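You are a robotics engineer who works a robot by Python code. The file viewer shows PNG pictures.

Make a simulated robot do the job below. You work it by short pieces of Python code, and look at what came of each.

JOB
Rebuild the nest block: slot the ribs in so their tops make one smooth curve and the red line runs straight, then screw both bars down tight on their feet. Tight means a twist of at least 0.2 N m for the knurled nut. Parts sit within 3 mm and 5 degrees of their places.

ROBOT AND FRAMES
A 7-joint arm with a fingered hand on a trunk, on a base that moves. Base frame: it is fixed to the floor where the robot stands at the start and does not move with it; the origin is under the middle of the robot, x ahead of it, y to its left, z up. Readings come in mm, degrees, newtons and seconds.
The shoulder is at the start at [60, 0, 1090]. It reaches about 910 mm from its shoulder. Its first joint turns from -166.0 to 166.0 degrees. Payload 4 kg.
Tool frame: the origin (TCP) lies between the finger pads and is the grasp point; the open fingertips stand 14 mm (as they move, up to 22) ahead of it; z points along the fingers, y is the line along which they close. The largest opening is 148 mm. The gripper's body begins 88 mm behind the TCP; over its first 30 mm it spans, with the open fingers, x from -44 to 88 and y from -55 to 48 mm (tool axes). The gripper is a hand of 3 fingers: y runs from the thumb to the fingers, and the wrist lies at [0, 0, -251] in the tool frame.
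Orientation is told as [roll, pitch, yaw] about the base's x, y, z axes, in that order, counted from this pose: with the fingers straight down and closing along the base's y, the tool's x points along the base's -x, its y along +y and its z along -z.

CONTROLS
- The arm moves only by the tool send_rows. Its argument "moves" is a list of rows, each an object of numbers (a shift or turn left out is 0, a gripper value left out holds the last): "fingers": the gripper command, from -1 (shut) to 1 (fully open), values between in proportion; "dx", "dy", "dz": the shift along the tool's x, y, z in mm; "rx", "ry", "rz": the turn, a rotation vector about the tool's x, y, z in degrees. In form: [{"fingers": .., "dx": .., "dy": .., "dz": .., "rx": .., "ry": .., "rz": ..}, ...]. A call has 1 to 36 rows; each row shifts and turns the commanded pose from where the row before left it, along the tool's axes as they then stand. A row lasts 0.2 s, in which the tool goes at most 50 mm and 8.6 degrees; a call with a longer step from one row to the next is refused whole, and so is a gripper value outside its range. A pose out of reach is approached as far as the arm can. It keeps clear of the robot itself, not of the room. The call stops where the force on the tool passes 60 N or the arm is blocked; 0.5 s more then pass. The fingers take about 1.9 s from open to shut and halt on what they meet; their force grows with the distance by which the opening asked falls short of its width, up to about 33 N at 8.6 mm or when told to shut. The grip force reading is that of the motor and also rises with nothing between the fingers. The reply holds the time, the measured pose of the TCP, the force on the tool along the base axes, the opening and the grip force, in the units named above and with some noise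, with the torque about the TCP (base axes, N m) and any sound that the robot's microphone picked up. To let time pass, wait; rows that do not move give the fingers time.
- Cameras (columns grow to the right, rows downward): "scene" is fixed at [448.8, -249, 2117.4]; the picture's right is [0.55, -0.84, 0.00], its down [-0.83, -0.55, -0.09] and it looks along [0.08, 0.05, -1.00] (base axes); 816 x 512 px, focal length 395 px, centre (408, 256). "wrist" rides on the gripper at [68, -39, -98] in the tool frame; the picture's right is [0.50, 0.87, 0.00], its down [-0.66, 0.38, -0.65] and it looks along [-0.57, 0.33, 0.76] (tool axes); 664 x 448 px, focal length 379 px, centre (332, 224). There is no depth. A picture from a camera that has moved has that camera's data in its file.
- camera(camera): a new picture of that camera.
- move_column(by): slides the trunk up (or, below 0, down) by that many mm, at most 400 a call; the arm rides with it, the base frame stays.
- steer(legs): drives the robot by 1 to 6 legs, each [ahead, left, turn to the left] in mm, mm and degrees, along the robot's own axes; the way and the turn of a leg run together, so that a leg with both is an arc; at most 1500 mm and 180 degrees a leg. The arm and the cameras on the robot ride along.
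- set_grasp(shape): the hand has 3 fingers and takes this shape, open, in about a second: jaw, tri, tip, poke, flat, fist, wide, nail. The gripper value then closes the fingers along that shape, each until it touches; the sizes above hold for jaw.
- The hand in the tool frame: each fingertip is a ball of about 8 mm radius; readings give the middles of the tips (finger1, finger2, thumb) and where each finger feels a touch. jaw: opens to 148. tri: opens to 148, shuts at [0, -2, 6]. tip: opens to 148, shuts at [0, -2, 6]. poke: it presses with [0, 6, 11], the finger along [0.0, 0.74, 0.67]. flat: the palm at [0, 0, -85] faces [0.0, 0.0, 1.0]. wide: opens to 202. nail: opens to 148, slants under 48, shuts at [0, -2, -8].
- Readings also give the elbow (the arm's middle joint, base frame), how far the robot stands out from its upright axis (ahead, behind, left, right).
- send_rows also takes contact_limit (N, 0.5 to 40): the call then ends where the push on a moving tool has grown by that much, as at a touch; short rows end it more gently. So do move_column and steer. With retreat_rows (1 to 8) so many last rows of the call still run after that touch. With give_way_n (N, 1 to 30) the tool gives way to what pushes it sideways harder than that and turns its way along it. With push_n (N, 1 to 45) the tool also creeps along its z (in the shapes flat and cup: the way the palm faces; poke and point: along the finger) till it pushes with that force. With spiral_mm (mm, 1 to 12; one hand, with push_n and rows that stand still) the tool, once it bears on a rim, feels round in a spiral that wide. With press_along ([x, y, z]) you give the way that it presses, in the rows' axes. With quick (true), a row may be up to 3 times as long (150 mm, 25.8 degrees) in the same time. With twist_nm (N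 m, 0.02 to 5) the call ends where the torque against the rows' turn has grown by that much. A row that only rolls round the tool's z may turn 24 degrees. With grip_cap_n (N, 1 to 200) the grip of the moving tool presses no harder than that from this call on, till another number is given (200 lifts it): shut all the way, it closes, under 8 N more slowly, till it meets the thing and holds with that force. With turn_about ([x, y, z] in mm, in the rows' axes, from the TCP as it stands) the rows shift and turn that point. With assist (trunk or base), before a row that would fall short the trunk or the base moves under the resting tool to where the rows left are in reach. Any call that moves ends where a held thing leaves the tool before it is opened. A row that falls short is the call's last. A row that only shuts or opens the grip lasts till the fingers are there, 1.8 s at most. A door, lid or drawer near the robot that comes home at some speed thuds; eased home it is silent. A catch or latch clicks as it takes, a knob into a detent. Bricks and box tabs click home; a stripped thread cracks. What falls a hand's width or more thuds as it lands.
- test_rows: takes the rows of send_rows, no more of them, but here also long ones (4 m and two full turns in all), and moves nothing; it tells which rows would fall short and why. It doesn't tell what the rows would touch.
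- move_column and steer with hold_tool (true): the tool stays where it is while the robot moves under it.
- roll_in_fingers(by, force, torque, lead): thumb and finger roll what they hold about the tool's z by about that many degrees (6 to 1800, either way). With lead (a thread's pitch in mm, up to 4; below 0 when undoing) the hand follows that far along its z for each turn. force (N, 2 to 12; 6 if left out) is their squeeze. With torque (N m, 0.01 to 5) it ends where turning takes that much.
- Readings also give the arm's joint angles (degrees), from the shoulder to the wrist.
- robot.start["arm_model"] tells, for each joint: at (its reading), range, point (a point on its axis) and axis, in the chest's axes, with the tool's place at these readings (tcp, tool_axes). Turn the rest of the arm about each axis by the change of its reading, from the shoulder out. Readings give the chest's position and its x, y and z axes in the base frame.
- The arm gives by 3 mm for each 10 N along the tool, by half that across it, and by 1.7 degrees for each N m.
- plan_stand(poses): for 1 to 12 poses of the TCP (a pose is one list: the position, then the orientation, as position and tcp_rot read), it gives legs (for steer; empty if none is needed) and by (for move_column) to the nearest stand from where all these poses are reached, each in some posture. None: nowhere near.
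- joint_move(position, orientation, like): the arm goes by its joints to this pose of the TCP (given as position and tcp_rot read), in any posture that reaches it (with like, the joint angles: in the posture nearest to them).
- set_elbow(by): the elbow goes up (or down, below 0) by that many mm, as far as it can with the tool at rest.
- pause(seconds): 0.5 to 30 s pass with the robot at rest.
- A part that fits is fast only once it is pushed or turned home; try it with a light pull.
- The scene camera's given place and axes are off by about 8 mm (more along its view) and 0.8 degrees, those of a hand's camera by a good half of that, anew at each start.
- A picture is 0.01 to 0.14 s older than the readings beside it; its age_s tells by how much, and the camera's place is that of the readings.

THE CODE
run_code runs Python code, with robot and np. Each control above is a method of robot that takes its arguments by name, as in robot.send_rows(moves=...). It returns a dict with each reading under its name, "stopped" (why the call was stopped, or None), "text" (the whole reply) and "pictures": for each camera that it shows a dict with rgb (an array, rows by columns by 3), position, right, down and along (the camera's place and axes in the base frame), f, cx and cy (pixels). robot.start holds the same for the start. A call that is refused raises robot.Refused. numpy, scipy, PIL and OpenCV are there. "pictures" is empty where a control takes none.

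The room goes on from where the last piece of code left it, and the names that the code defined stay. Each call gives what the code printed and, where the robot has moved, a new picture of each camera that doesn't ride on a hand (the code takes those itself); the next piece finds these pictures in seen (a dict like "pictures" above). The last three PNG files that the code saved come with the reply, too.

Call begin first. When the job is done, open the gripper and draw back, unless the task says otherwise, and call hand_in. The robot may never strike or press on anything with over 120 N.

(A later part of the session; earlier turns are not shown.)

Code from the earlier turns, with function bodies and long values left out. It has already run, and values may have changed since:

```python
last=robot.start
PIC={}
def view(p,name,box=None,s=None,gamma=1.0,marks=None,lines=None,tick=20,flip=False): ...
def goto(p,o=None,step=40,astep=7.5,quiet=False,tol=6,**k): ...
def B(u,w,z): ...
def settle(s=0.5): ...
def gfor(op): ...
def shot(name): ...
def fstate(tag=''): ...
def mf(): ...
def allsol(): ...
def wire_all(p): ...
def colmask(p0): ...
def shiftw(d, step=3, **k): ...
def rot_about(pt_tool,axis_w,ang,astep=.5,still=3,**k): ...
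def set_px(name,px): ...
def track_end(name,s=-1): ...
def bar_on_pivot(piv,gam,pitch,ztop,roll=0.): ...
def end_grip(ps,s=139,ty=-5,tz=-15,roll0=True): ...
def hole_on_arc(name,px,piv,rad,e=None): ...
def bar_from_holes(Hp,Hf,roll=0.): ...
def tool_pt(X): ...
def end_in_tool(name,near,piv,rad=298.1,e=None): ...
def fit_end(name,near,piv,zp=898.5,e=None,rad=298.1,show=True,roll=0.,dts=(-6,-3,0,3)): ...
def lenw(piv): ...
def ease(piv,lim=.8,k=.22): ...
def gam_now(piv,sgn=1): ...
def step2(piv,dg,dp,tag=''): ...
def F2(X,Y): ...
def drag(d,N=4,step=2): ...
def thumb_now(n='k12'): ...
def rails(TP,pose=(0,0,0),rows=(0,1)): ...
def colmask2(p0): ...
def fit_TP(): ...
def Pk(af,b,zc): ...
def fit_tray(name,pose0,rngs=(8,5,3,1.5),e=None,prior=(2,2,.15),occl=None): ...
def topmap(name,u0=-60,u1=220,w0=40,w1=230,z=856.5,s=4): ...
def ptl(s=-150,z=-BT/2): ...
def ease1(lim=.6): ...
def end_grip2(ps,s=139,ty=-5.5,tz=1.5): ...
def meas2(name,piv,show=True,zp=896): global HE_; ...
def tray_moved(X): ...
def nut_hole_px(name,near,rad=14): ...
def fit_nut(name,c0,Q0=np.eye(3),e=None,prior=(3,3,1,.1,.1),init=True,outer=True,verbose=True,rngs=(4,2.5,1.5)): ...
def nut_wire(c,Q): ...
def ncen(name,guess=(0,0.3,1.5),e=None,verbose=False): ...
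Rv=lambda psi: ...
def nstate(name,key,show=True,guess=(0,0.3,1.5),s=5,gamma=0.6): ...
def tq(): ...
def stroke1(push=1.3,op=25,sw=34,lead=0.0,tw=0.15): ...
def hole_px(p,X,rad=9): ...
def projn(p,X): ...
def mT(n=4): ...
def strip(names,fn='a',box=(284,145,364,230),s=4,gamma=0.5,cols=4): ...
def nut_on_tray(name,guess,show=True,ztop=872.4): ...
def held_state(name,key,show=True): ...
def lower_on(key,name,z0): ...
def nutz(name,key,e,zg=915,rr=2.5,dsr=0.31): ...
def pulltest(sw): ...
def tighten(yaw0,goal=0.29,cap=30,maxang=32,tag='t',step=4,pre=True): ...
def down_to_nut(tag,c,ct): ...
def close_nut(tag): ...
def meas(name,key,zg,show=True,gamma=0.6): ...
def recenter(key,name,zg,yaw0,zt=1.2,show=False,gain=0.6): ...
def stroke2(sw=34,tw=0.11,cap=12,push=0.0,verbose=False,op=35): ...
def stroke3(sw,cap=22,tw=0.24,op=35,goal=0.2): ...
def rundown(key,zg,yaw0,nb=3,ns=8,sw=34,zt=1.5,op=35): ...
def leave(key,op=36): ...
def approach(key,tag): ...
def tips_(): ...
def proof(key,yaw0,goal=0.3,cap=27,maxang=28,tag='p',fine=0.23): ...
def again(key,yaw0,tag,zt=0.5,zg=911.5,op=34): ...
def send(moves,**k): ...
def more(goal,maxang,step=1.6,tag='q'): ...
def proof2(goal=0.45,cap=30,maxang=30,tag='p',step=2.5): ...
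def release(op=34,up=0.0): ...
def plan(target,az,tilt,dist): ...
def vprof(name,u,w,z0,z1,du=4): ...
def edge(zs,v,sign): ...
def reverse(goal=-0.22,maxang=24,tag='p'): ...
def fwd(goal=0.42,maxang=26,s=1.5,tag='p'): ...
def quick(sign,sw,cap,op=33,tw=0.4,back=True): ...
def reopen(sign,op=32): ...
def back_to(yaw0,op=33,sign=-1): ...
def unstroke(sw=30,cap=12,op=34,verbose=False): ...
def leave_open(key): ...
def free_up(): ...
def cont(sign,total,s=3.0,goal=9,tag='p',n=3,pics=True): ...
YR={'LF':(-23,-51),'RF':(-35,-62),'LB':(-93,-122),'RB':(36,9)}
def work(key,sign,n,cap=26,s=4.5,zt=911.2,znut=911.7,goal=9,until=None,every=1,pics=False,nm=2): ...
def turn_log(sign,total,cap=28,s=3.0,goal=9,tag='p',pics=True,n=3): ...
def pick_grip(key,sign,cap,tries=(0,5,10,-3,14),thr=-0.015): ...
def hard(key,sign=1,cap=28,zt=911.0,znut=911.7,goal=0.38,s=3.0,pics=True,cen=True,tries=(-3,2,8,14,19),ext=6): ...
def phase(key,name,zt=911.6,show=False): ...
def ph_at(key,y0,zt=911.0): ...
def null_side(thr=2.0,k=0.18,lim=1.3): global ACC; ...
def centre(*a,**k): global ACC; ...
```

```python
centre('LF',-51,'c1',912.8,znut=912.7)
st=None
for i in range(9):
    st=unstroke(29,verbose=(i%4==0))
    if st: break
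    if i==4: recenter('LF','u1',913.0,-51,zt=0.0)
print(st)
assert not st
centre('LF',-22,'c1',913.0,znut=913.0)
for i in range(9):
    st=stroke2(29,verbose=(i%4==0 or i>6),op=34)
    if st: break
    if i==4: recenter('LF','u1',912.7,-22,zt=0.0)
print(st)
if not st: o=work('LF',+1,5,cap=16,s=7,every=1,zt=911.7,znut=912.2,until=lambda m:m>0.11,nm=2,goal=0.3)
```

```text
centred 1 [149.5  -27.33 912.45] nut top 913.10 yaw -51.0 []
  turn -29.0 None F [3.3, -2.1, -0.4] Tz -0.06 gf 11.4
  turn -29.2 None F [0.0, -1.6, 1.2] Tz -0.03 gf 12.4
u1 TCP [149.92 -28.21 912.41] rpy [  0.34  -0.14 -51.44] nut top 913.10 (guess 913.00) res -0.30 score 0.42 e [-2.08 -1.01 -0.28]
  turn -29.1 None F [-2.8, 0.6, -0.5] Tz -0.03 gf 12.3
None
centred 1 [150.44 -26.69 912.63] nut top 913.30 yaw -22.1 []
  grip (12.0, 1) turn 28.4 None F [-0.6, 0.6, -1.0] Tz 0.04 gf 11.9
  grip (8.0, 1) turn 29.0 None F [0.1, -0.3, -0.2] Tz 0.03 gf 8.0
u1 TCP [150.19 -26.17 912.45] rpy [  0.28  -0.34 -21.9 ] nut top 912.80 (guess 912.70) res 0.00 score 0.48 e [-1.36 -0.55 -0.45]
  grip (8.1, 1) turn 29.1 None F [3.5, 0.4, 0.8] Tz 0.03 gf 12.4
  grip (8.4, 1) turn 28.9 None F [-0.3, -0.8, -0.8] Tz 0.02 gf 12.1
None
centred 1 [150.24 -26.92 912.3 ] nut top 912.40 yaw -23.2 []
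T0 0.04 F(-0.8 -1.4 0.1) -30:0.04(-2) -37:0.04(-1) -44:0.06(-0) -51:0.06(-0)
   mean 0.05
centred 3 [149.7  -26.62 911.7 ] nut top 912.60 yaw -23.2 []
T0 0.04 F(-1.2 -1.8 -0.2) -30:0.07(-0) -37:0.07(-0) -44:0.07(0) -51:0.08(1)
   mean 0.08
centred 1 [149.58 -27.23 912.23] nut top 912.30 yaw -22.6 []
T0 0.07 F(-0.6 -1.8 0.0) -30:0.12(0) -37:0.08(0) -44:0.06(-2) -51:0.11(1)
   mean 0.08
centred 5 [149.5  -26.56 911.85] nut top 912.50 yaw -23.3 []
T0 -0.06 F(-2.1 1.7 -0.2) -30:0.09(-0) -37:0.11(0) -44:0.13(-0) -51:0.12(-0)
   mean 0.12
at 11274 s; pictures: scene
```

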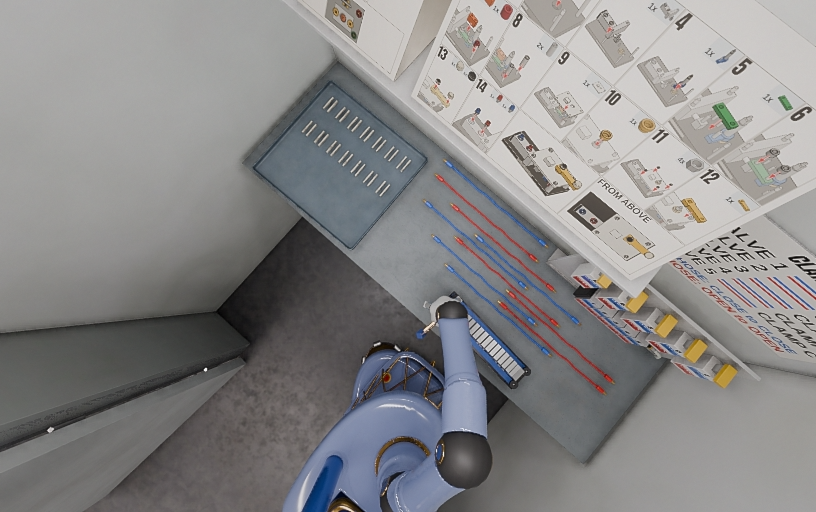

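```python
for i in range(4):
    centre('LF',-23,'c1',911.3,znut=912.1,tol=0.6)
    Ts=hard('LF',cap=25,goal=0.36,s=3.8,pics=(i==3),tries=(-1,4,9,14,18),ext=7,cen=False)
    if np.nanmax(Ts)>0.36: break
```

```text
centred 0 [150.54 -26.78 911.77] nut top 912.40 yaw -23.1 []
  grip at -22 T0 -0.01 [-0.7 -0.7  0. ]
-26:0.08 -30:0.16 -34:0.11 -38:0.12 -42:0.15 -46:0.15 -50:0.17 -54:0.12 -58:0.17
centred 3 [150.14 -27.27 911.8 ] nut top 912.30 yaw -23.0 []
  grip at -22 T0 -0.01 [-1.4 -2.  -0. ]
-26:0.08 -30:0.18 -34:0.15 -38:0.09 -42:0.17 -46:0.19 -50:0.18 -54:0.19 -58:0.15
centred 1 [150.06 -26.48 910.73] nut top 912.30 yaw -23.1 []
  grip at -22 T0 -0.03 [ 0.1 -0.6 -0.1]
-26:0.04 -30:0.17 -33:0.24 -38:0.26 -42:0.20 -46:0.23 -50:0.24 -53:0.26 -58:0.23
centred 5 [150.07 -27.24 910.77] nut top 912.30 yaw -23.0 []
  grip at -22 T0 -0.02 [ 0.8  0.1 -0.1]
-26:0.05 -30:0.17 -33:0.22 -38:0.27 -41:0.29 -46:0.24 -50:0.23 -53:0.26 -58:0.24
at 11403 s; pictures: scene, a.png
```

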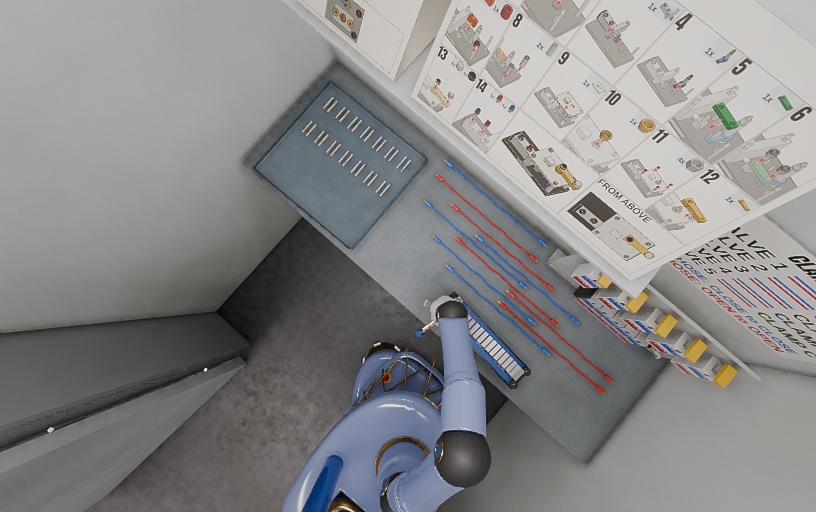

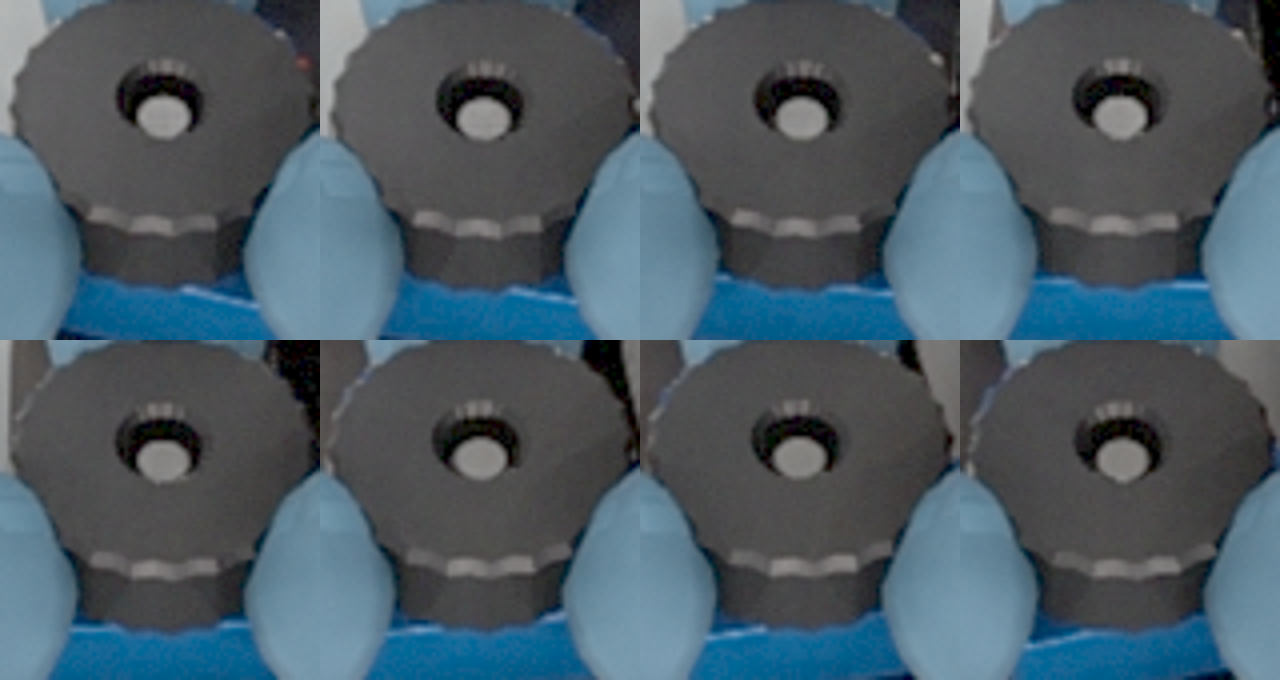

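```python
for i in range(3):
    centre('LF',-23,'c1',911.1,znut=912.0,tol=0.6)
    Ts=hard('LF',cap=27,goal=0.39,s=2.8,pics=True,tries=(-1,4,9,14,18),ext=8,cen=False)
    if np.nanmax(Ts)>0.39: break
```

```text
centred 1 [149.73 -27.11 910.96] nut top 912.20 yaw -23.1 []
  grip at -22 T0 -0.01 [-0.9 -1.2 -0. ]
-25:0.04 -28:0.09 -30:0.22 -33:0.24 -36:0.22 -38:0.21 -41:0.19 -44:0.16 -47:0.18 -50:0.23 -53:0.21 -56:0.24 -58:0.24
centred 2 [150.55 -26.93 910.8 ] nut top 912.20 yaw -22.8 []
  grip at -22 T0 0.00 [-0.1 -0.4  0. ]
  grip at -27 T0 0.01 [ 0.8 -2.   0.1]
  grip at -32 T0 0.07 [ 0.3 -2.  -0. ]
  grip at -37 T0 0.04 [-0.9  1.8 -0.1]
  grip at -41 T0 -0.10 [-1.  -0.4 -0.2]
-44:0.03 -47:0.08 -50:0.13 -52:0.17 -55:0.28 -58:0.41
at 11501 s; pictures: scene, a.png
```

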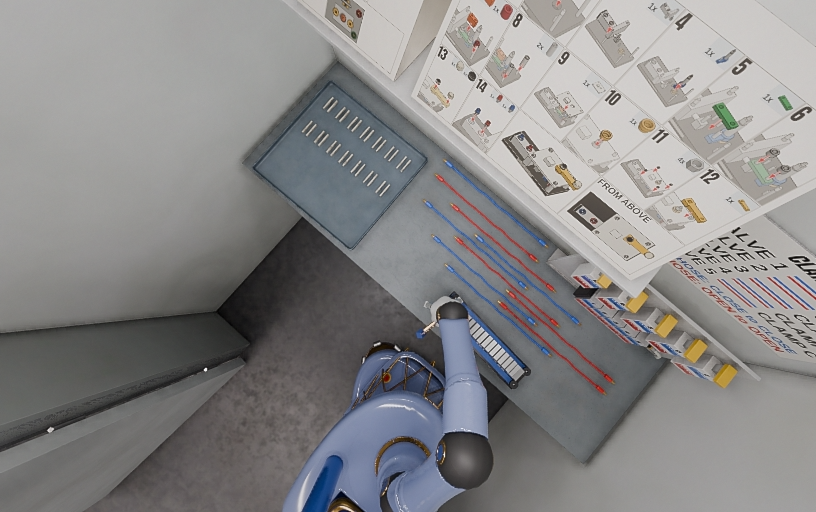

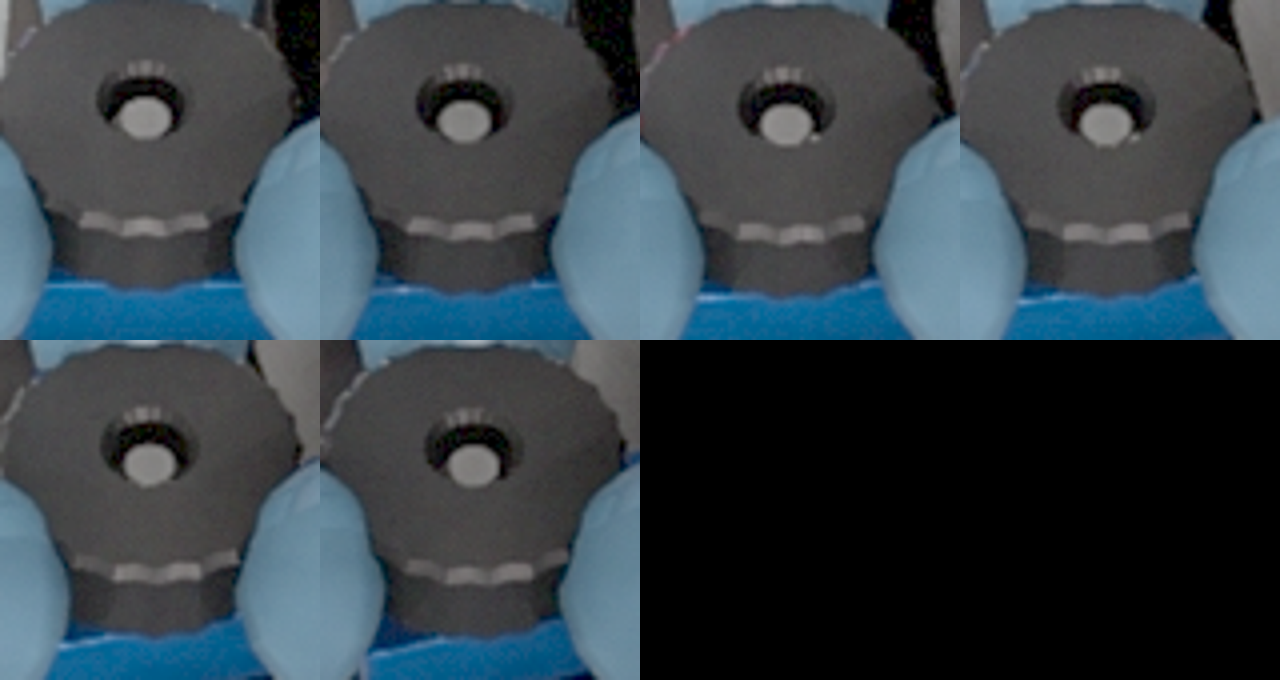

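```python
leave_open('LF')
approach('RF','r')
for i in range(5):
    centre('RF',-35,'c1',911.0,znut=911.8,tol=0.6)
    Ts=hard('RF',cap=26,goal=0.39,s=4,pics=(i==4),tries=(-3,2,7,12,17),ext=6,cen=False)
    if np.nanmax(Ts)>0.39: break
```

```text
mid t 11503.0 op 33.9 gf 0.2 [[21.7, 12.3, 6.6], [-21.6, 11.9, 6.8], [-0.5, -25.0, 6.0]] [0.3, -0.09, 0.37] []
None
up t 11504.6 op 33.9 gf 0.1 [[21.7, 12.3, 6.6], [-21.6, 11.9, 6.8], [-0.5, -25.0, 6.0]] [-0.11, -0.25, 0.07] []
t 11510.7 pos [385.7, -662.5, 1038.3] rot [-0.1, 0.1, -49.1] F [0.2, 0.7, -0.1] T [-0.01, 0.03, 0.0] open 33.9 gf 0.0 stop None
t 11511.8 pos [387.8, -663.1, 1000.2] rot [-0.1, 0.2, -49.7] F [0.3, 0.0, -0.4] T [0.0, 0.02, -0.04] open 33.9 gf 0.0 stop None
[-151.82  -26.75 1001.69]
[-149.64  -27.11  961.75]
[-150.35  -27.35  930.63]
None
 t 11521.3 op 33.9 gf 0.0 [[21.7, 12.3, 6.6], [-21.6, 11.9, 6.8], [-0.5, -25.0, 6.0]] [-0.14, 0.2, 0.37] []
centred 1 [-149.88  -26.97  911.5 ] nut top 912.00 yaw -34.8 []
  grip at -32 T0 -0.02 [-0.9 -1.1  0. ]
-36:0.04 -39:0.15 -44:0.21 -48:0.18 -52:0.12 -56:0.14 -59:0.21 -63:0.24 -67:0.23
centred 5 [-149.96  -26.78  910.49] nut top 912.10 yaw -34.9 []
  grip at -32 T0 0.00 [-0.9 -0.8 -0.1]
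  grip at -37 T0 0.02 [-1.  -1.4 -0. ]
  grip at -42 T0 0.10 [ 0.  -2.7 -0.1]
  grip at -47 T0 -0.03 [1.2 1.9 0. ]
-51:0.01 -55:0.14 -59:0.22 -63:0.22 -68:0.22
late drift
freed t 11588.1 op 33.5 gf 0.2 [[20.1, 12.4, 4.9], [-21.1, 12.0, 6.2], [0.0, -24.3, 5.7]] [0.31, 0.01, 0.06] []
centred 5 [-150.27  -26.85  910.76] nut top 912.00 yaw -35.0 []
  grip at -32 T0 -0.04 [ 0.3 -1.4 -0.5]
-36:-0.07 -40:0.02 -44:0.13 -48:0.21 -52:0.17 -55:0.21 -59:0.18 -63:0.23 -67:0.18
centred 1 [-150.47  -26.96  911.07] nut top 912.00 yaw -35.0 []
  grip at -32 T0 -0.04 [-2.3 -0.1 -0.4]
-36:-0.04 -40:0.15 -44:0.21 -47:0.29 -51:0.27 -56:0.26 -59:0.24 -63:0.30 -68:0.27
centred 3 [-149.78  -26.93  910.84] nut top 911.80 yaw -35.0 []
  grip at -32 T0 -0.02 [-1.2 -0.2 -0.2]
-36:0.00 -40:0.11 -43:0.22 -47:0.32 -51:0.27 -55:0.25 -59:0.28 -63:0.24 -67:0.22
at 11686 s; pictures: scene, a.png
```

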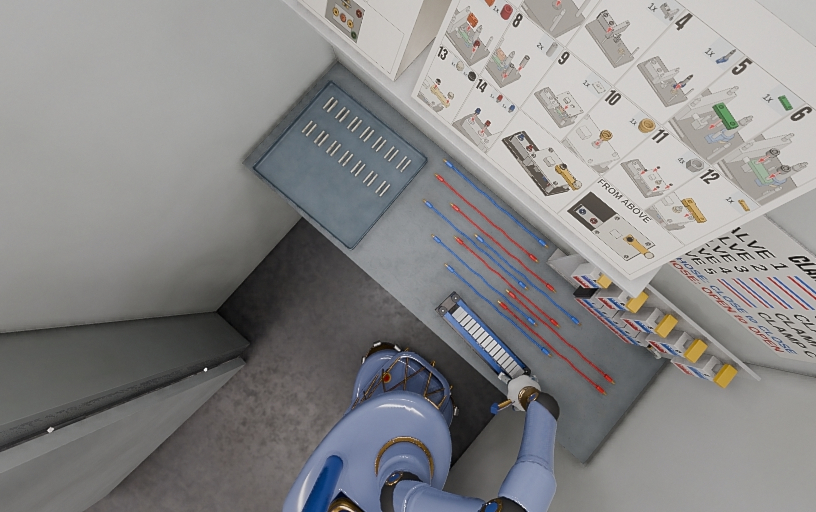

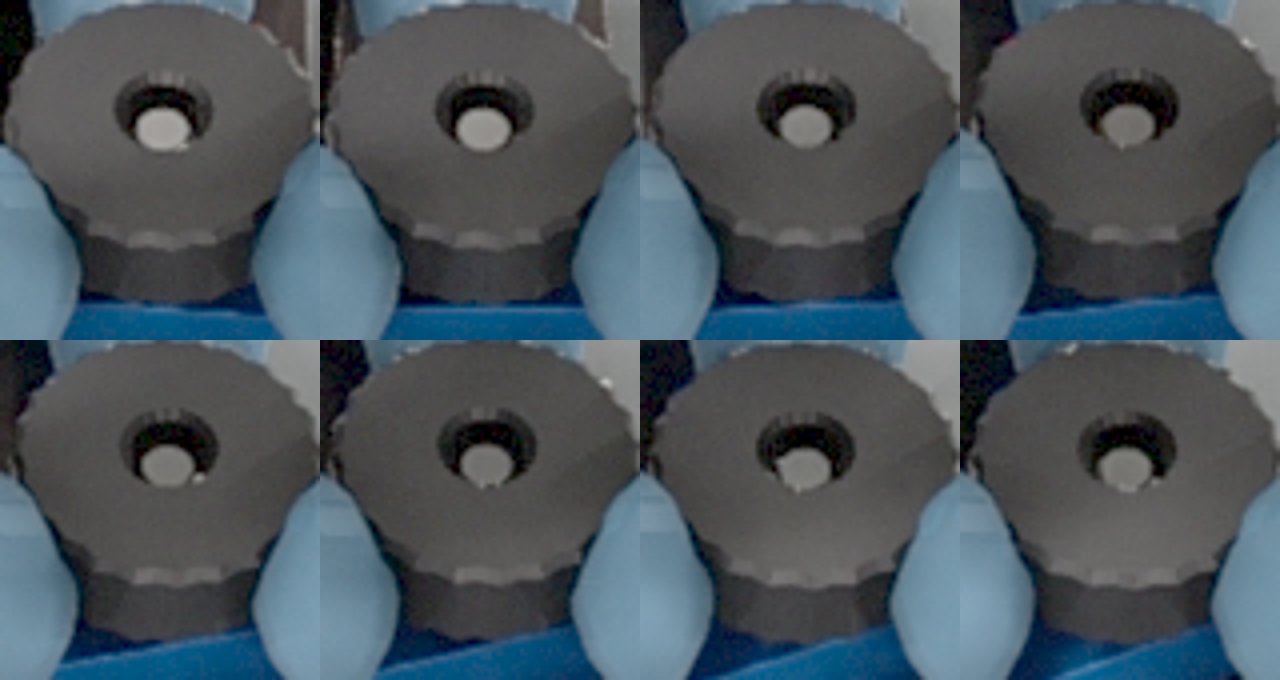

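```python
for i in range(3):
    centre('RF',-35,'c1',910.9,znut=911.7,tol=0.6)
    Ts=hard('RF',cap=28,goal=0.44,s=3.0,pics=True,tries=(-3,2,7,12,17),ext=8,cen=False)
    if np.nanmax(Ts)>0.44: break
```

```text
centred 2 [-149.82  -26.89  910.81] nut top 911.70 yaw -35.1 ['touch: [-, [-36.7, 18.5, 0.4], -]']
  grip at -32 T0 -0.02 [-1.2 -1.4  0. ]
-35:0.01 -38:0.13 -40:0.20 -43:0.25 -46:0.30 -49:0.32 -52:0.31 -55:0.30 -58:0.31 -60:0.28 -64:0.31 -66:0.28 -69:0.33
centred 3 [-149.81  -26.87  911.59] nut top 911.60 yaw -34.7 []
  grip at -32 T0 -0.02 [-1.4 -0.2  0.2]
-34:0.01 -38:0.08 -40:0.21 -43:0.27 -46:0.27 -49:0.23 -52:0.23 -55:0.24 -58:0.22 -61:0.21 -64:0.27 -66:0.28 -69:0.24
centred 3 [-149.96  -26.88  910.57] nut top 911.70 yaw -35.2 []
  grip at -32 T0 -0.07 [-0.2 -1.2 -0.2]
-35:0.02 -38:0.09 -40:0.20 -43:0.31 -46:0.31 -49:0.32 -52:0.34 -55:0.30 -58:0.30 -61:0.30 -64:0.31 -67:0.32 -70:0.31
at 11820 s; pictures: scene, a.png
```

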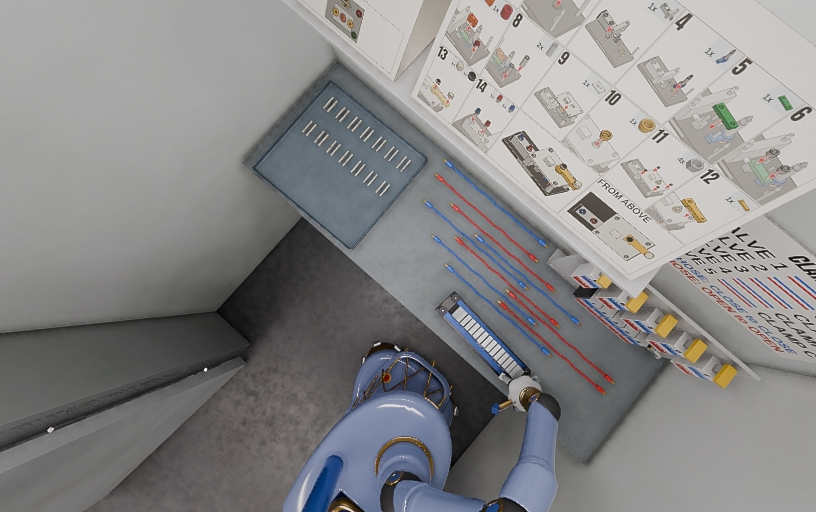

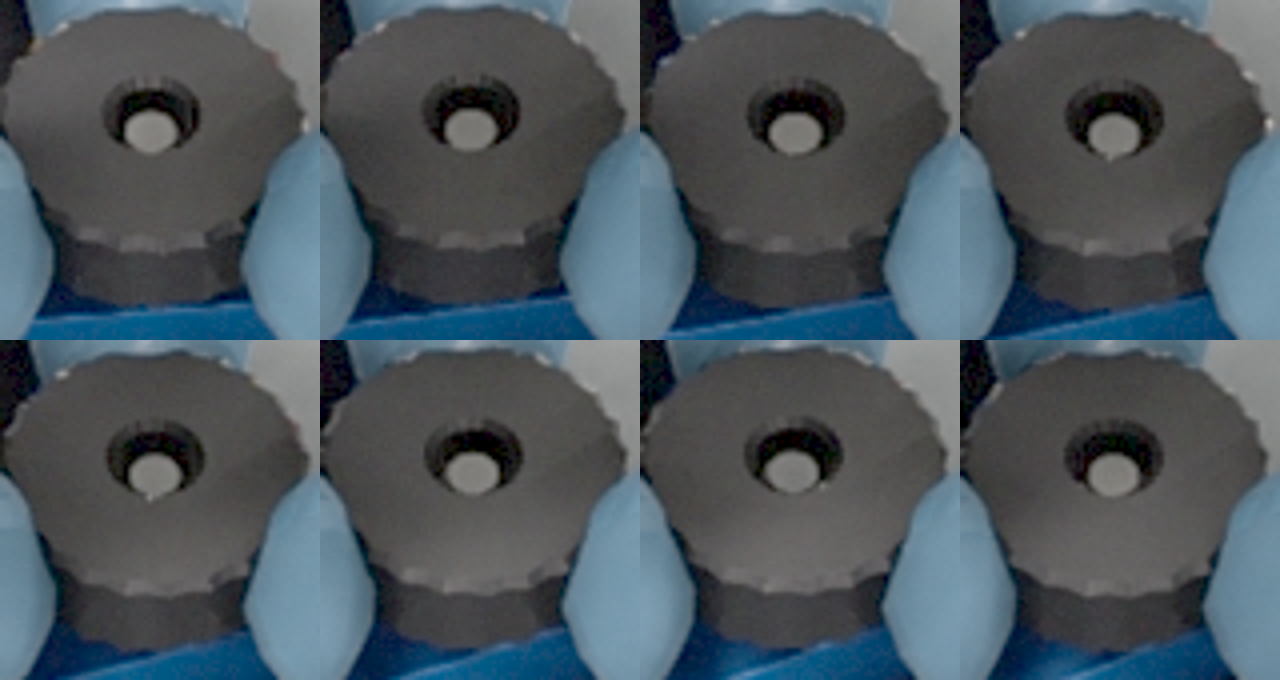

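```python
for i in range(3):
    centre('RF',-35,'c1',910.8,znut=911.7,tol=0.6); phase('RF','c1')
    Ts=hard('RF',cap=28,goal=0.44,s=2.7,pics=True,tries=(-3,2,7,12,17),ext=8,cen=False)
    if np.nanmax(Ts)>0.44: break
centre('RF',-35,'c1',910.8,znut=911.7,tol=0.6); phase('RF','c1')
```

```text
centred 1 [-149.97  -26.99  910.62] nut top 911.70 yaw -35.2 ['touch: [-, [-37.5, 17.8, 1.2], -]']
  knurl phase 12.6 amp 0.80 ds 0.00 z 911.7
  grip at -32 T0 -0.05 [-0.7 -0.5 -0. ]
-34:0.01 -37:0.10 -40:0.21 -42:0.29 -45:0.38 -48:0.40 -50:0.38 -53:0.34 -56:0.35 -58:0.36 -61:0.36 -64:0.34 -67:0.32 -70:0.34
centred 0 [-149.77  -27.17  910.43] nut top 911.80 yaw -34.7 []
  knurl phase 15.1 amp 1.31 ds 0.15 z 911.8
  grip at -32 T0 -0.02 [-0.6 -1.   0. ]
-35:0.10 -37:0.15 -40:0.33 -42:0.42 -45:0.56
centred 0 [-149.71  -26.91  910.56] nut top 911.60 yaw -35.0 []
  knurl phase 14.7 amp 1.31 ds 0.00 z 911.6
at 11883 s; pictures: scene, a.png
```

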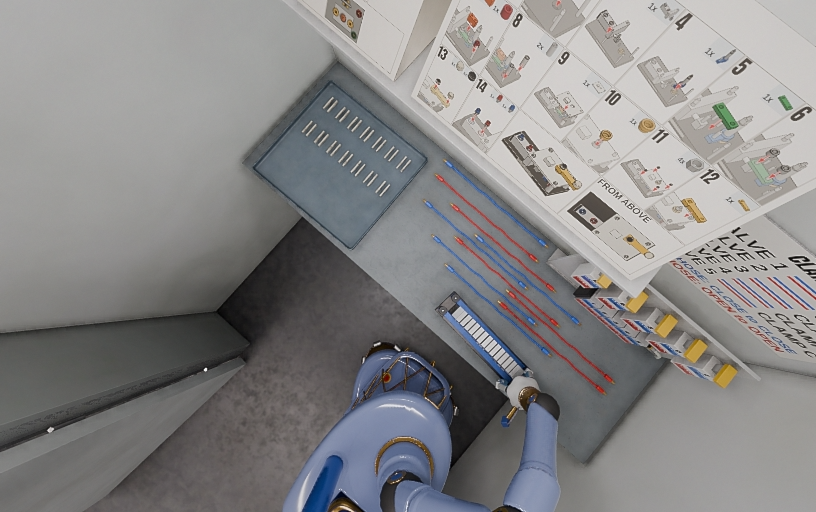

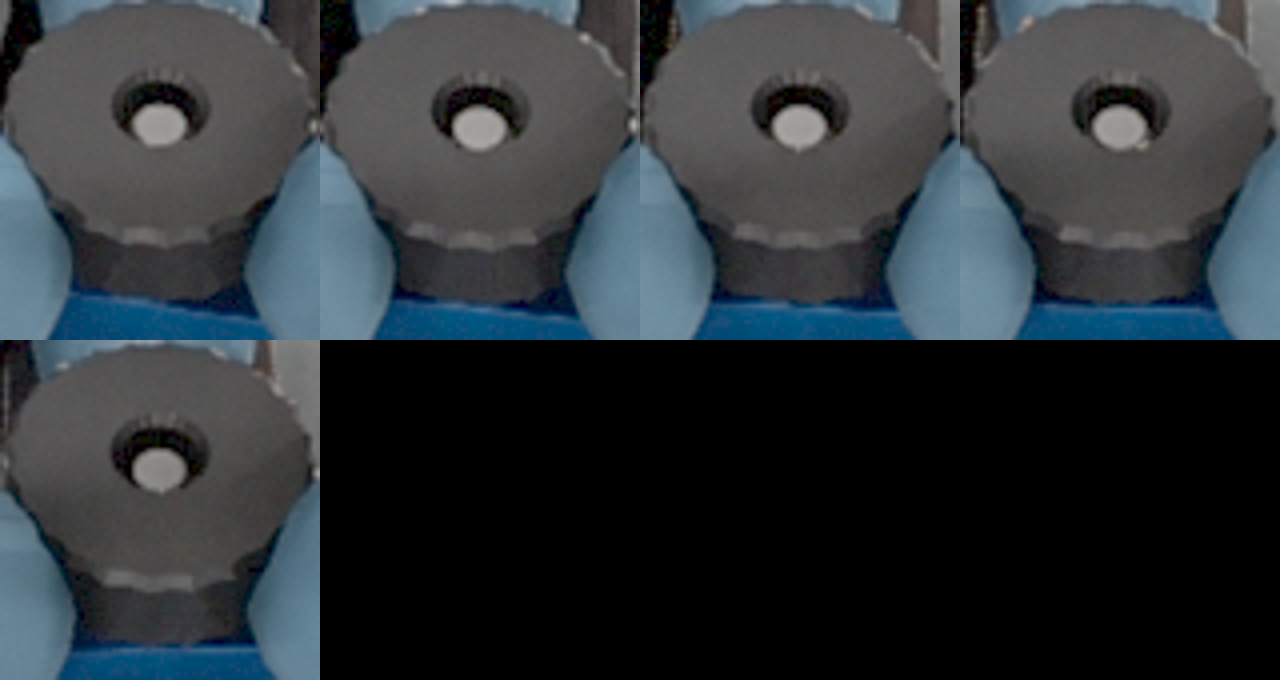

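```python
leave_open('RF')
approach('LF','l')
centre('LF',-23,'c1',911.0,znut=912.0,tol=0.55); phase('LF','c1',911.8)
Ts=hard('LF',cap=27,goal=0.39,s=2.6,pics=True,tries=(-1,4,14,18,9),ext=8,cen=False)
centre('LF',-23,'c1',911.0,znut=912.0,tol=0.6); phase('LF','c1',911.8)
```

```text
mid t 11884.8 op 35.5 gf 0.0 [[21.9, 12.3, 4.6], [-21.4, 11.5, 6.1], [0.5, -24.5, 6.0]] [-0.79, 0.37, 0.59] ['touch: [-, [-35.9, 21.8, -0.2], -]']
None
up t 11886.4 op 35.7 gf 0.0 [[21.9, 12.3, 4.6], [-21.7, 12.9, 5.9], [0.5, -24.5, 6.0]] [-0.17, 0.09, -0.1] []
t 11892.6 pos [454.2, -369.3, 1035.5] rot [-0.3, 0.4, -37.2] F [-1.1, 0.7, 0.7] T [0.01, -0.01, 0.04] open 35.8 gf 0.0 stop None
t 11893.7 pos [453.3, -371.5, 1003.0] rot [0.4, 0.2, -36.7] F [-0.2, -0.5, 0.8] T [-0.05, -0.01, -0.03] open 35.8 gf 0.0 stop None
[ 148.46  -28.92 1001.71]
[151.32 -28.39 964.3 ]
[149.83 -25.87 928.68]
None
 t 11903.2 op 35.8 gf 0.0 [[21.9, 12.3, 4.6], [-21.7, 12.9, 5.9], [0.5, -24.5, 6.0]] [-0.27, 0.02, 0.53] []
centred 3 [150.32 -27.25 911.42] nut top 912.20 yaw -23.3 []
  knurl phase 4.1 amp 0.85 ds 0.00 z 912.2
  grip at -22 T0 -0.02 [-1.4 -1.9 -0. ]
-34:0.27 None [-5.71  1.32 -2.73] ['touch: [[8.7, 8.1, 5.2], [-12.5, 8.6, 5.1], [-0.9, -11.3, 5.1]]']
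-37:0.38 None [-5.79  2.25 -2.91] ['touch: [[7.5, 8.1, 6.0], [-13.4, 8.5, 5.2], [-0.8, -10.5, 4.1]]']
finger drift [[-11.0, 5.3, -4.2], [-8.1, -9.3, 1.1], [0.0, -11.1, 7.0]]
-24:0.02 -27:0.15 -29:0.29 -32:0.33 -34:0.27 -37:0.38
freed t 11933.2 op 33.5 gf 0.1 [[21.2, 12.4, 6.5], [-22.0, 13.0, 5.1], [-0.2, -24.9, 6.2]] [0.13, 0.19, 0.15] []
centred 4 [150.25 -27.35 911.5 ] nut top 912.20 yaw -22.9 []
  knurl phase 3.0 amp 0.84 ds 0.00 z 912.2
at 11939 s; pictures: scene, a.png
```

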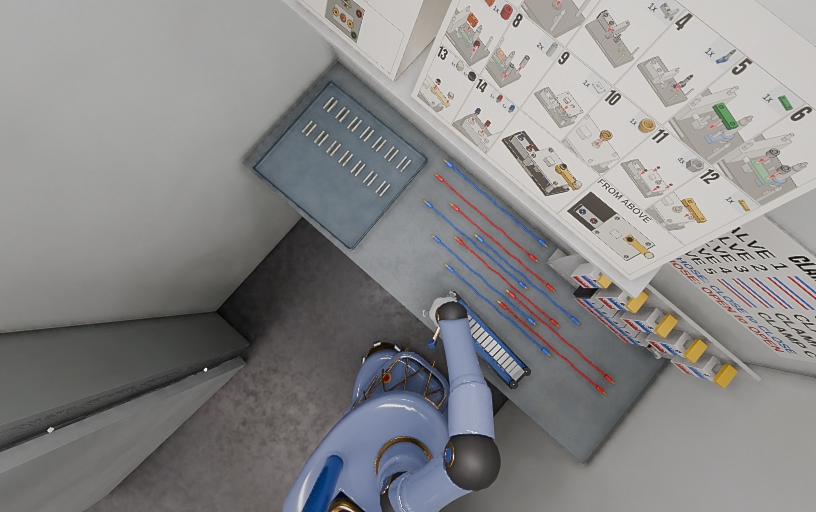

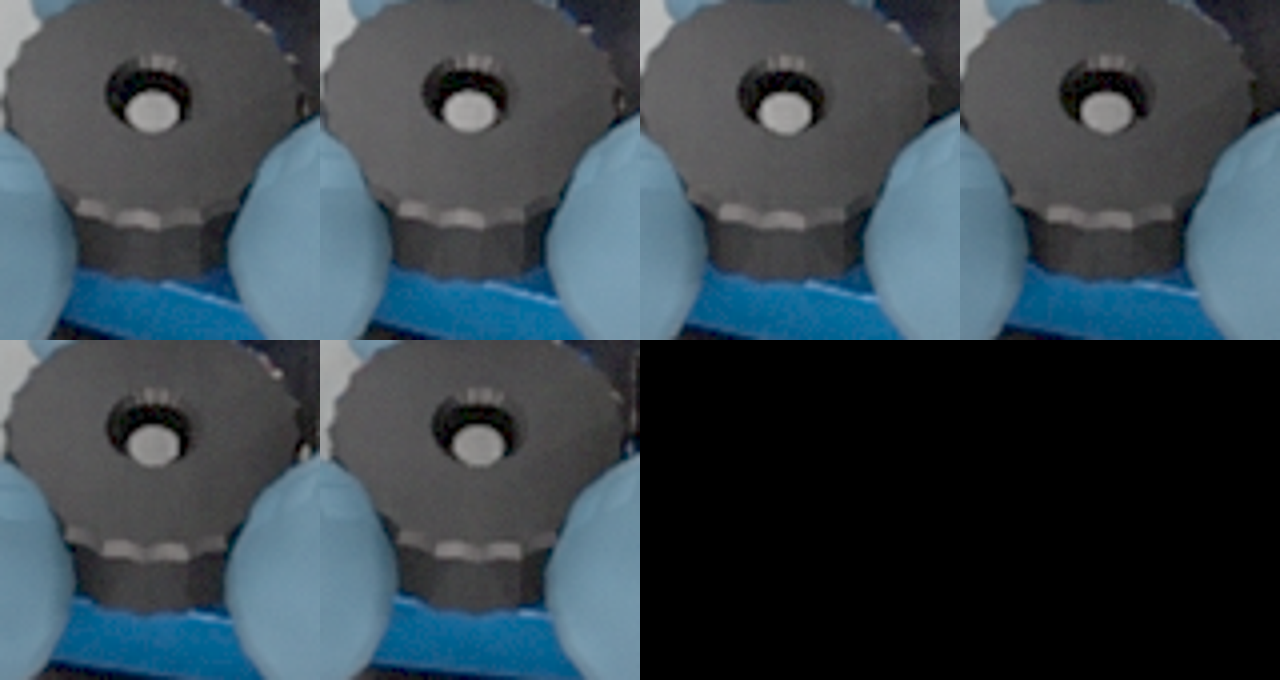

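```python
def final_load(key,zt,znut,tries,goal=0.48,cap=28,ext=8):
    y0,y1=YR[key]
    centre(key,y0-tries[0],'c1',zt,znut=znut,tol=0.5); phase(key,'c1',znut)
    pick_grip(key,1,cap,tries=tries)
    log=[]; T_=0; ok=True
    while (last['tcp_rot'][2]-(y1-ext)+180)%360-180>0:
        s=2.6 if T_<0.3 else 1.1
        send([{'rz':s/2},{'rz':s/2},{},{}],twist_nm=0.25)
        tp=tips_()
        if tp[0,0]<11.5 or tp[1,0]>-11: ok=False; break
        f=null_side(); T_=mT(2)[2]; log.append('%.0f:%.2f'%(last['tcp_rot'][2],T_))
        if T_>goal or np.hypot(f[0],f[1])>7: break
    print(' '.join(log),'' if ok else 'DRIFT',mf())
    if not ok: free_up(); return
    send([{'rz':-3.3}]*3+[{}]); tp=tips_()
    if tp[0,0]<11.5 or tp[1,0]>-11: print('late drift'); free_up(); return
    send([{'fingers':gfor(34)},{},{},{}])
    if np.linalg.norm(mf())>3: fstate('open, loaded'); free_up()
final_load('LF',910.9,912.0,(-1,4,18,14))
```

```text
centred 0 [150.25 -27.35 911.5 ] nut top 912.30 yaw -22.9 []
  knurl phase 3.5 amp 0.85 ds 0.00 z 912.3
  grip at -22 T0 -0.03 [-0.2 -0.3 -0. ]
-24:0.08 -27:0.11 -29:0.26 -32:0.33 -33:0.39 -34:0.34 -35:0.35 -36:0.39 -38:0.26 DRIFT [ -5.11 -15.88   7.25]
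freed t 11963.7 op 33.5 gf 0.0 [[21.4, 11.5, 6.7], [-21.2, 12.1, 6.0], [-0.2, -25.2, 6.0]] [-0.06, 0.31, 0.26] []
at 11964 s; pictures: scene
```

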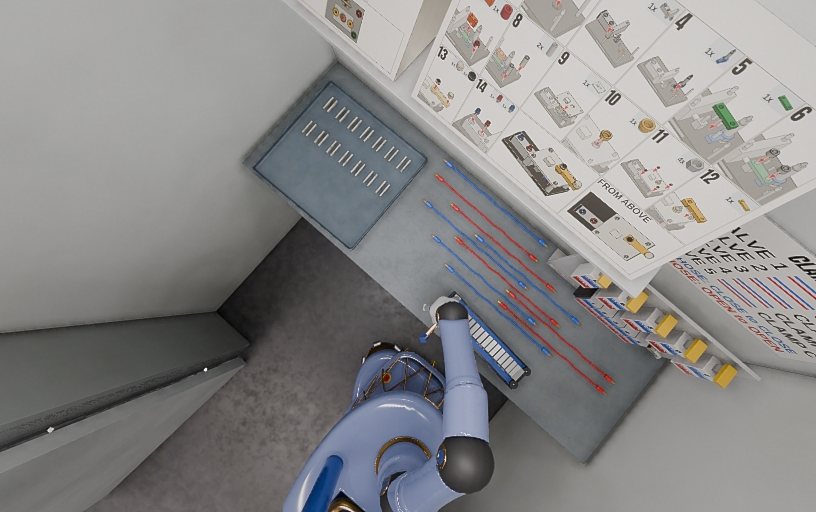

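```python
centre('LF',-23,'c1',910.6,znut=912.0,tol=0.5); phase('LF','c1',912.0)
send([{'fingers':gfor(30)},{},{}])
final_load('LF',910.5,912.0,(-4,18),ext=9)
centre('LF',-23,'c1',911.2,znut=912.0,tol=0.7); phase('LF','c1',912.0)
```

```text
centred 5 [150.88 -26.84 908.87] nut top 912.10 yaw -23.0 []
  knurl phase 2.9 amp 0.77 ds -0.15 z 912.1
centred 1 [149.92 -26.75 910.74] nut top 912.00 yaw -19.2 []
  knurl phase 2.9 amp 1.00 ds 0.00 z 912.0
  grip at -19 T0 -0.04 [-0.9 -0.3  0.2]
-22:0.02 -24:0.10 -26:0.17 -29:0.30 -30:0.36 -31:0.42 -32:0.49  [-0.22 -1.62  0.23]
centred 1 [150.11 -26.72 910.54] nut top 912.30 yaw -23.0 []
  knurl phase 2.5 amp 0.80 ds 0.00 z 912.3
at 11994 s; pictures: scene
```

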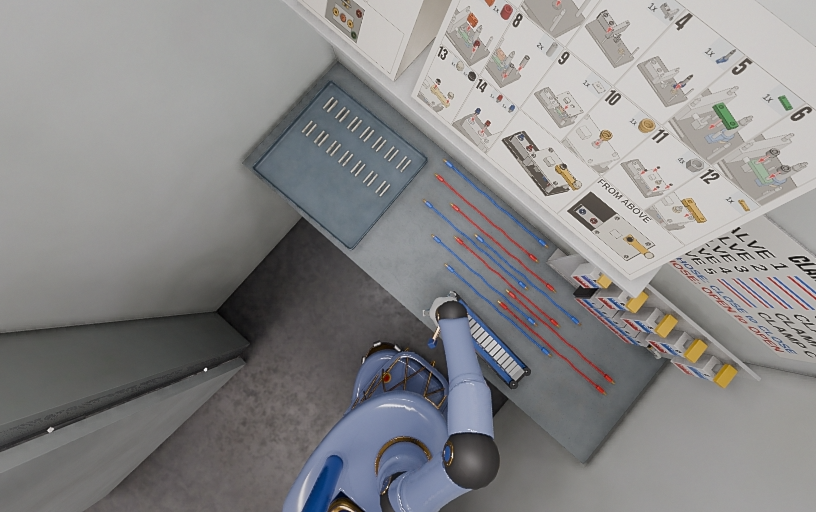

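```python
leave_open('LF')
approach('LB','l')
final_load('LB',911.0,911.6,(7,11,4))
fstate()
leave_open('LB')
approach('RB','r')
final_load('RB',910.7,911.3,(9,12,6),ext=5)
fstate()
```

```text
mid t 11996.3 op 33.2 gf 0.0 [[21.0, 12.3, 6.2], [-22.1, 11.9, 6.0], [-0.6, -24.5, 6.7]] [0.05, 0.19, 0.33] []
None
up t 11998.1 op 33.2 gf 0.0 [[21.0, 12.3, 6.2], [-22.1, 11.9, 6.0], [-0.6, -24.5, 6.7]] [0.01, 0.11, 0.25] []
t 12004.4 pos [507.4, -384.5, 1036.0] rot [-0.4, 0.0, -110.3] F [0.2, 0.1, 0.4] T [-0.01, -0.01, -0.01] open 33.2 gf 0.0 stop None
t 12005.6 pos [506.6, -383.3, 1001.9] rot [0.0, 0.0, -109.8] F [0.3, 0.1, -0.4] T [0.0, 0.0, 0.01] open 33.2 gf 0.1 stop None
[ 149.39   24.26 1003.57]
[150.53  27.02 963.57]
[150.06  25.84 929.76]
None
 t 12015.1 op 33.2 gf 0.0 [[21.0, 12.3, 6.2], [-22.1, 11.9, 6.0], [-0.6, -24.5, 6.7]] [-0.47, 0.13, -0.01] []
centred 5 [148.64  26.49 910.08] nut top 911.80 yaw -100.0 []
  knurl phase 4.2 amp 0.56 ds 0.00 z 911.8
  grip at -100 T0 -0.08 [-2.2  0.1 -0.3]
-103:-0.03 -105:0.03 -108:0.10 -110:0.18 -113:0.28 -115:0.40 -116:0.42 -117:0.45 -118:0.52  [-0.74 -1.32 -0.25]
 t 12043.7 op 35.0 gf 0.1 [[21.4, 13.3, 6.1], [-22.8, 11.7, 5.4], [0.3, -24.7, 5.2]] [-0.01, -0.05, -0.35] []
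mid t 12045.7 op 35.0 gf 0.1 [[21.4, 13.3, 6.1], [-22.8, 11.7, 5.4], [0.3, -24.7, 5.2]] [0.2, 0.12, -0.1] []
None
up t 12047.3 op 35.0 gf 0.1 [[21.4, 13.3, 6.1], [-22.8, 11.7, 5.4], [0.3, -24.7, 5.2]] [0.02, -0.12, -0.44] []
t 12055.6 pos [441.3, -674.9, 1036.0] rot [0.0, -0.2, 23.6] F [0.4, -0.5, 0.2] T [0.01, 0.03, 0.0] open 35.0 gf 0.1 stop None
t 12056.6 pos [439.7, -673.7, 1000.5] rot [0.0, -0.3, 23.5] F [0.9, -0.1, -0.8] T [-0.04, -0.04, 0.02] open 35.0 gf 0.1 stop None
[-148.71   27.92 1002.56]
[-152.73   25.28  964.43]
[-151.42   27.41  927.76]
None
 t 12066.1 op 35.0 gf 0.1 [[21.4, 13.3, 6.1], [-22.8, 11.7, 5.4], [0.3, -24.7, 5.2]] [0.13, 0.41, 0.5] []
centred 2 [-150.18   26.86  910.74] nut top 911.20 yaw 26.7 ['touch: [[34.0, 24.5, -0.9], -, -]']
  knurl phase 14.5 amp 0.54 ds 0.00 z 911.2
  grip at 27 T0 -0.10 [-0.1  0.5  0. ]
24:-0.03 22:0.03 19:0.15 17:0.23 14:0.32 13:0.38 12:0.43 11:0.46 10:0.47 9:0.52  [-1.12 -0.09  0.07]
 t 12103.4 op 33.3 gf 0.0 [[21.0, 11.5, 6.0], [-22.4, 11.8, 6.2], [0.0, -25.5, 5.8]] [0.01, 0.01, -0.18] ['touch: [[36.5, 20.1, 0.7], -, -]']
at 12103 s; pictures: scene
```

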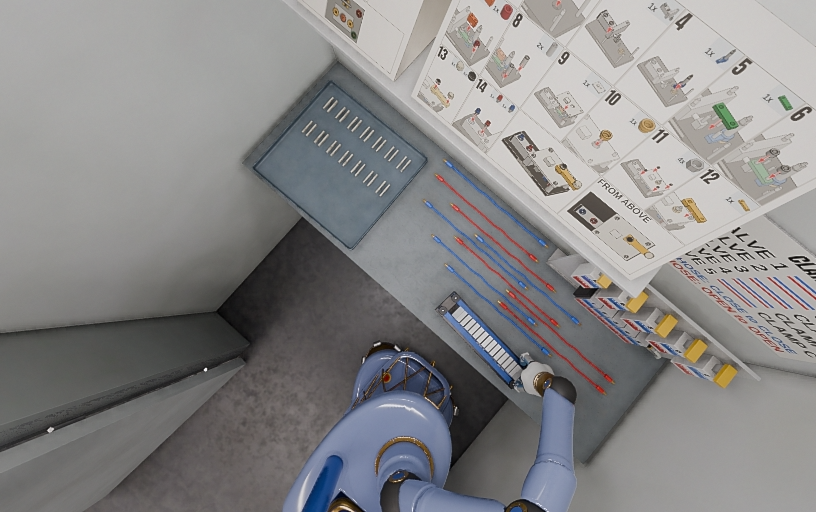

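```python
leave_open('RB')
goto(B(-150,0,1080),Rv(-43))
send([{'fingers':1},{},{},{},{},{},{}])
goto(B(0,-40,1100),Rv(-43))
settle(0.6); shot('fin1'); view(PIC['fin1'],'a',s=2,flip=True,gamma=0.7)
```

```text
mid t 12105.5 op 33.6 gf 0.2 [[22.8, 13.5, 5.9], [-22.4, 11.8, 6.2], [0.0, -25.5, 5.8]] [0.17, -0.06, 0.01] []
None
up t 12107.6 op 33.6 gf 0.1 [[21.6, 12.9, 5.8], [-22.4, 11.8, 6.2], [0.0, -25.5, 5.8]] [0.09, 0.2, -0.05] []
t 12113.3 pos [415.1, -670.7, 1078.1] rot [0.0, 0.1, -43.1] F [0.0, -0.6, 0.3] T [0.0, -0.01, -0.01] open 33.6 gf 0.1 stop None
t 12117.6 pos [403.5, -515.4, 1101.9] rot [0.0, 0.2, -43.0] F [0.0, -0.5, -0.7] T [-0.03, -0.02, 0.0] open 146.6 gf 0.0 stop None
at 12118 s; pictures: scene, a.png
```

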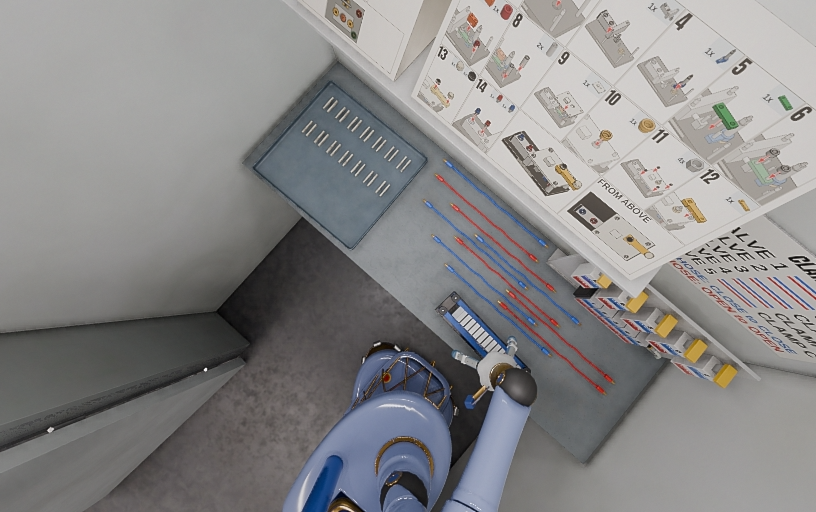

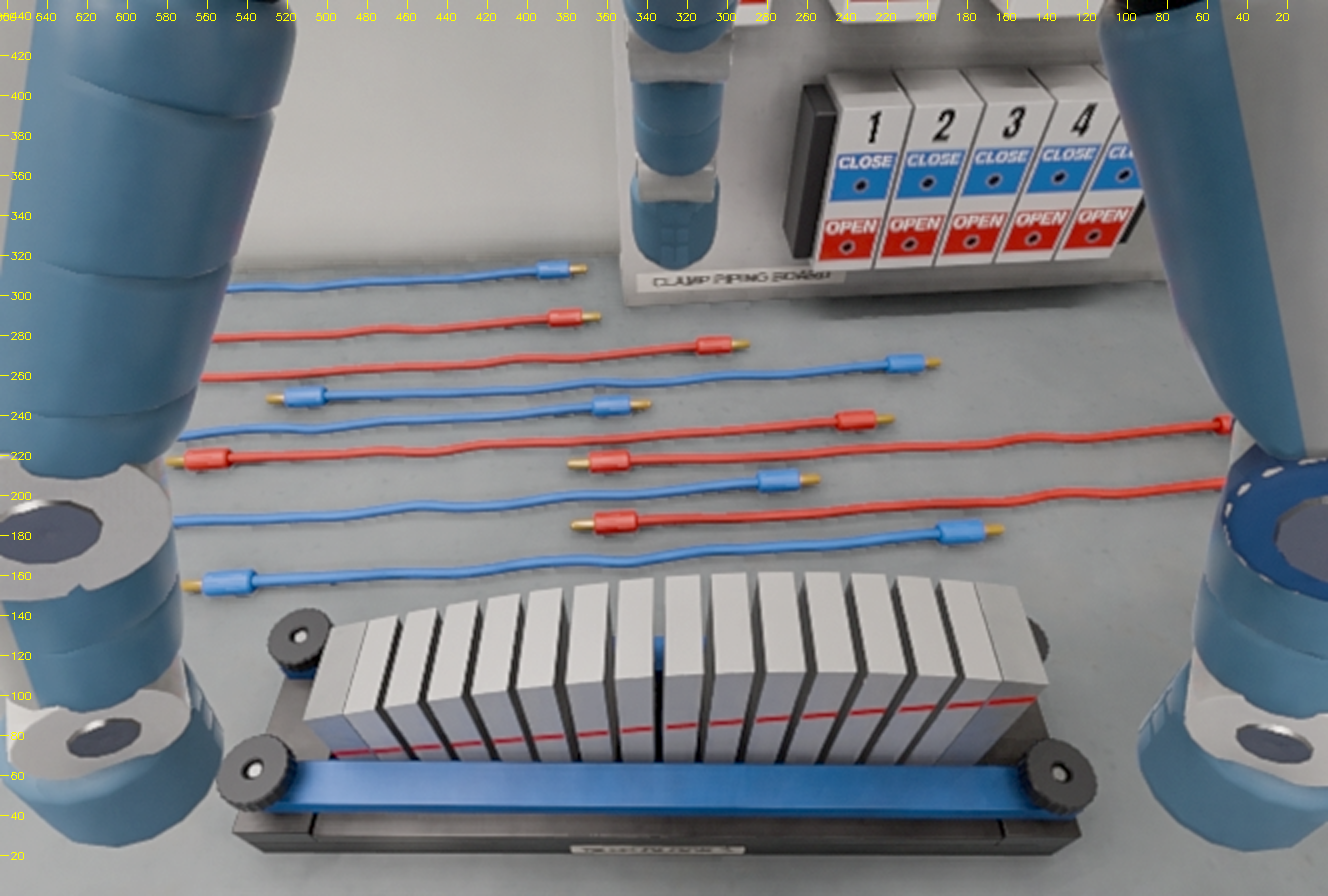

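```python
goto(B(0,40,1150),Rv(-43))
settle(0.6); shot('fin2')
goto(B(0,-110,1090),Rv(-43))
settle(0.6); shot('fin3')
view(PIC['fin2'],'a',box=(100,0,600,160),s=2,flip=True,gamma=0.7)
view(PIC['fin3'],'b',box=(100,60,580,260),s=3,flip=True,gamma=0.7)
```

```text
t 12119.3 pos [485.2, -532.5, 1149.3] rot [-0.2, 0.2, -42.9] F [0.8, -0.1, 0.1] T [-0.01, -0.03, -0.01] open 146.6 gf 0.1 stop None
t 12121.4 pos [343.5, -497.1, 1089.1] rot [0.0, 0.0, -43.1] F [0.7, -0.2, -0.1] T [-0.03, 0.02, 0.0] open 146.6 gf 0.0 stop None
at 12122 s; pictures: scene, a.png, b.png
```

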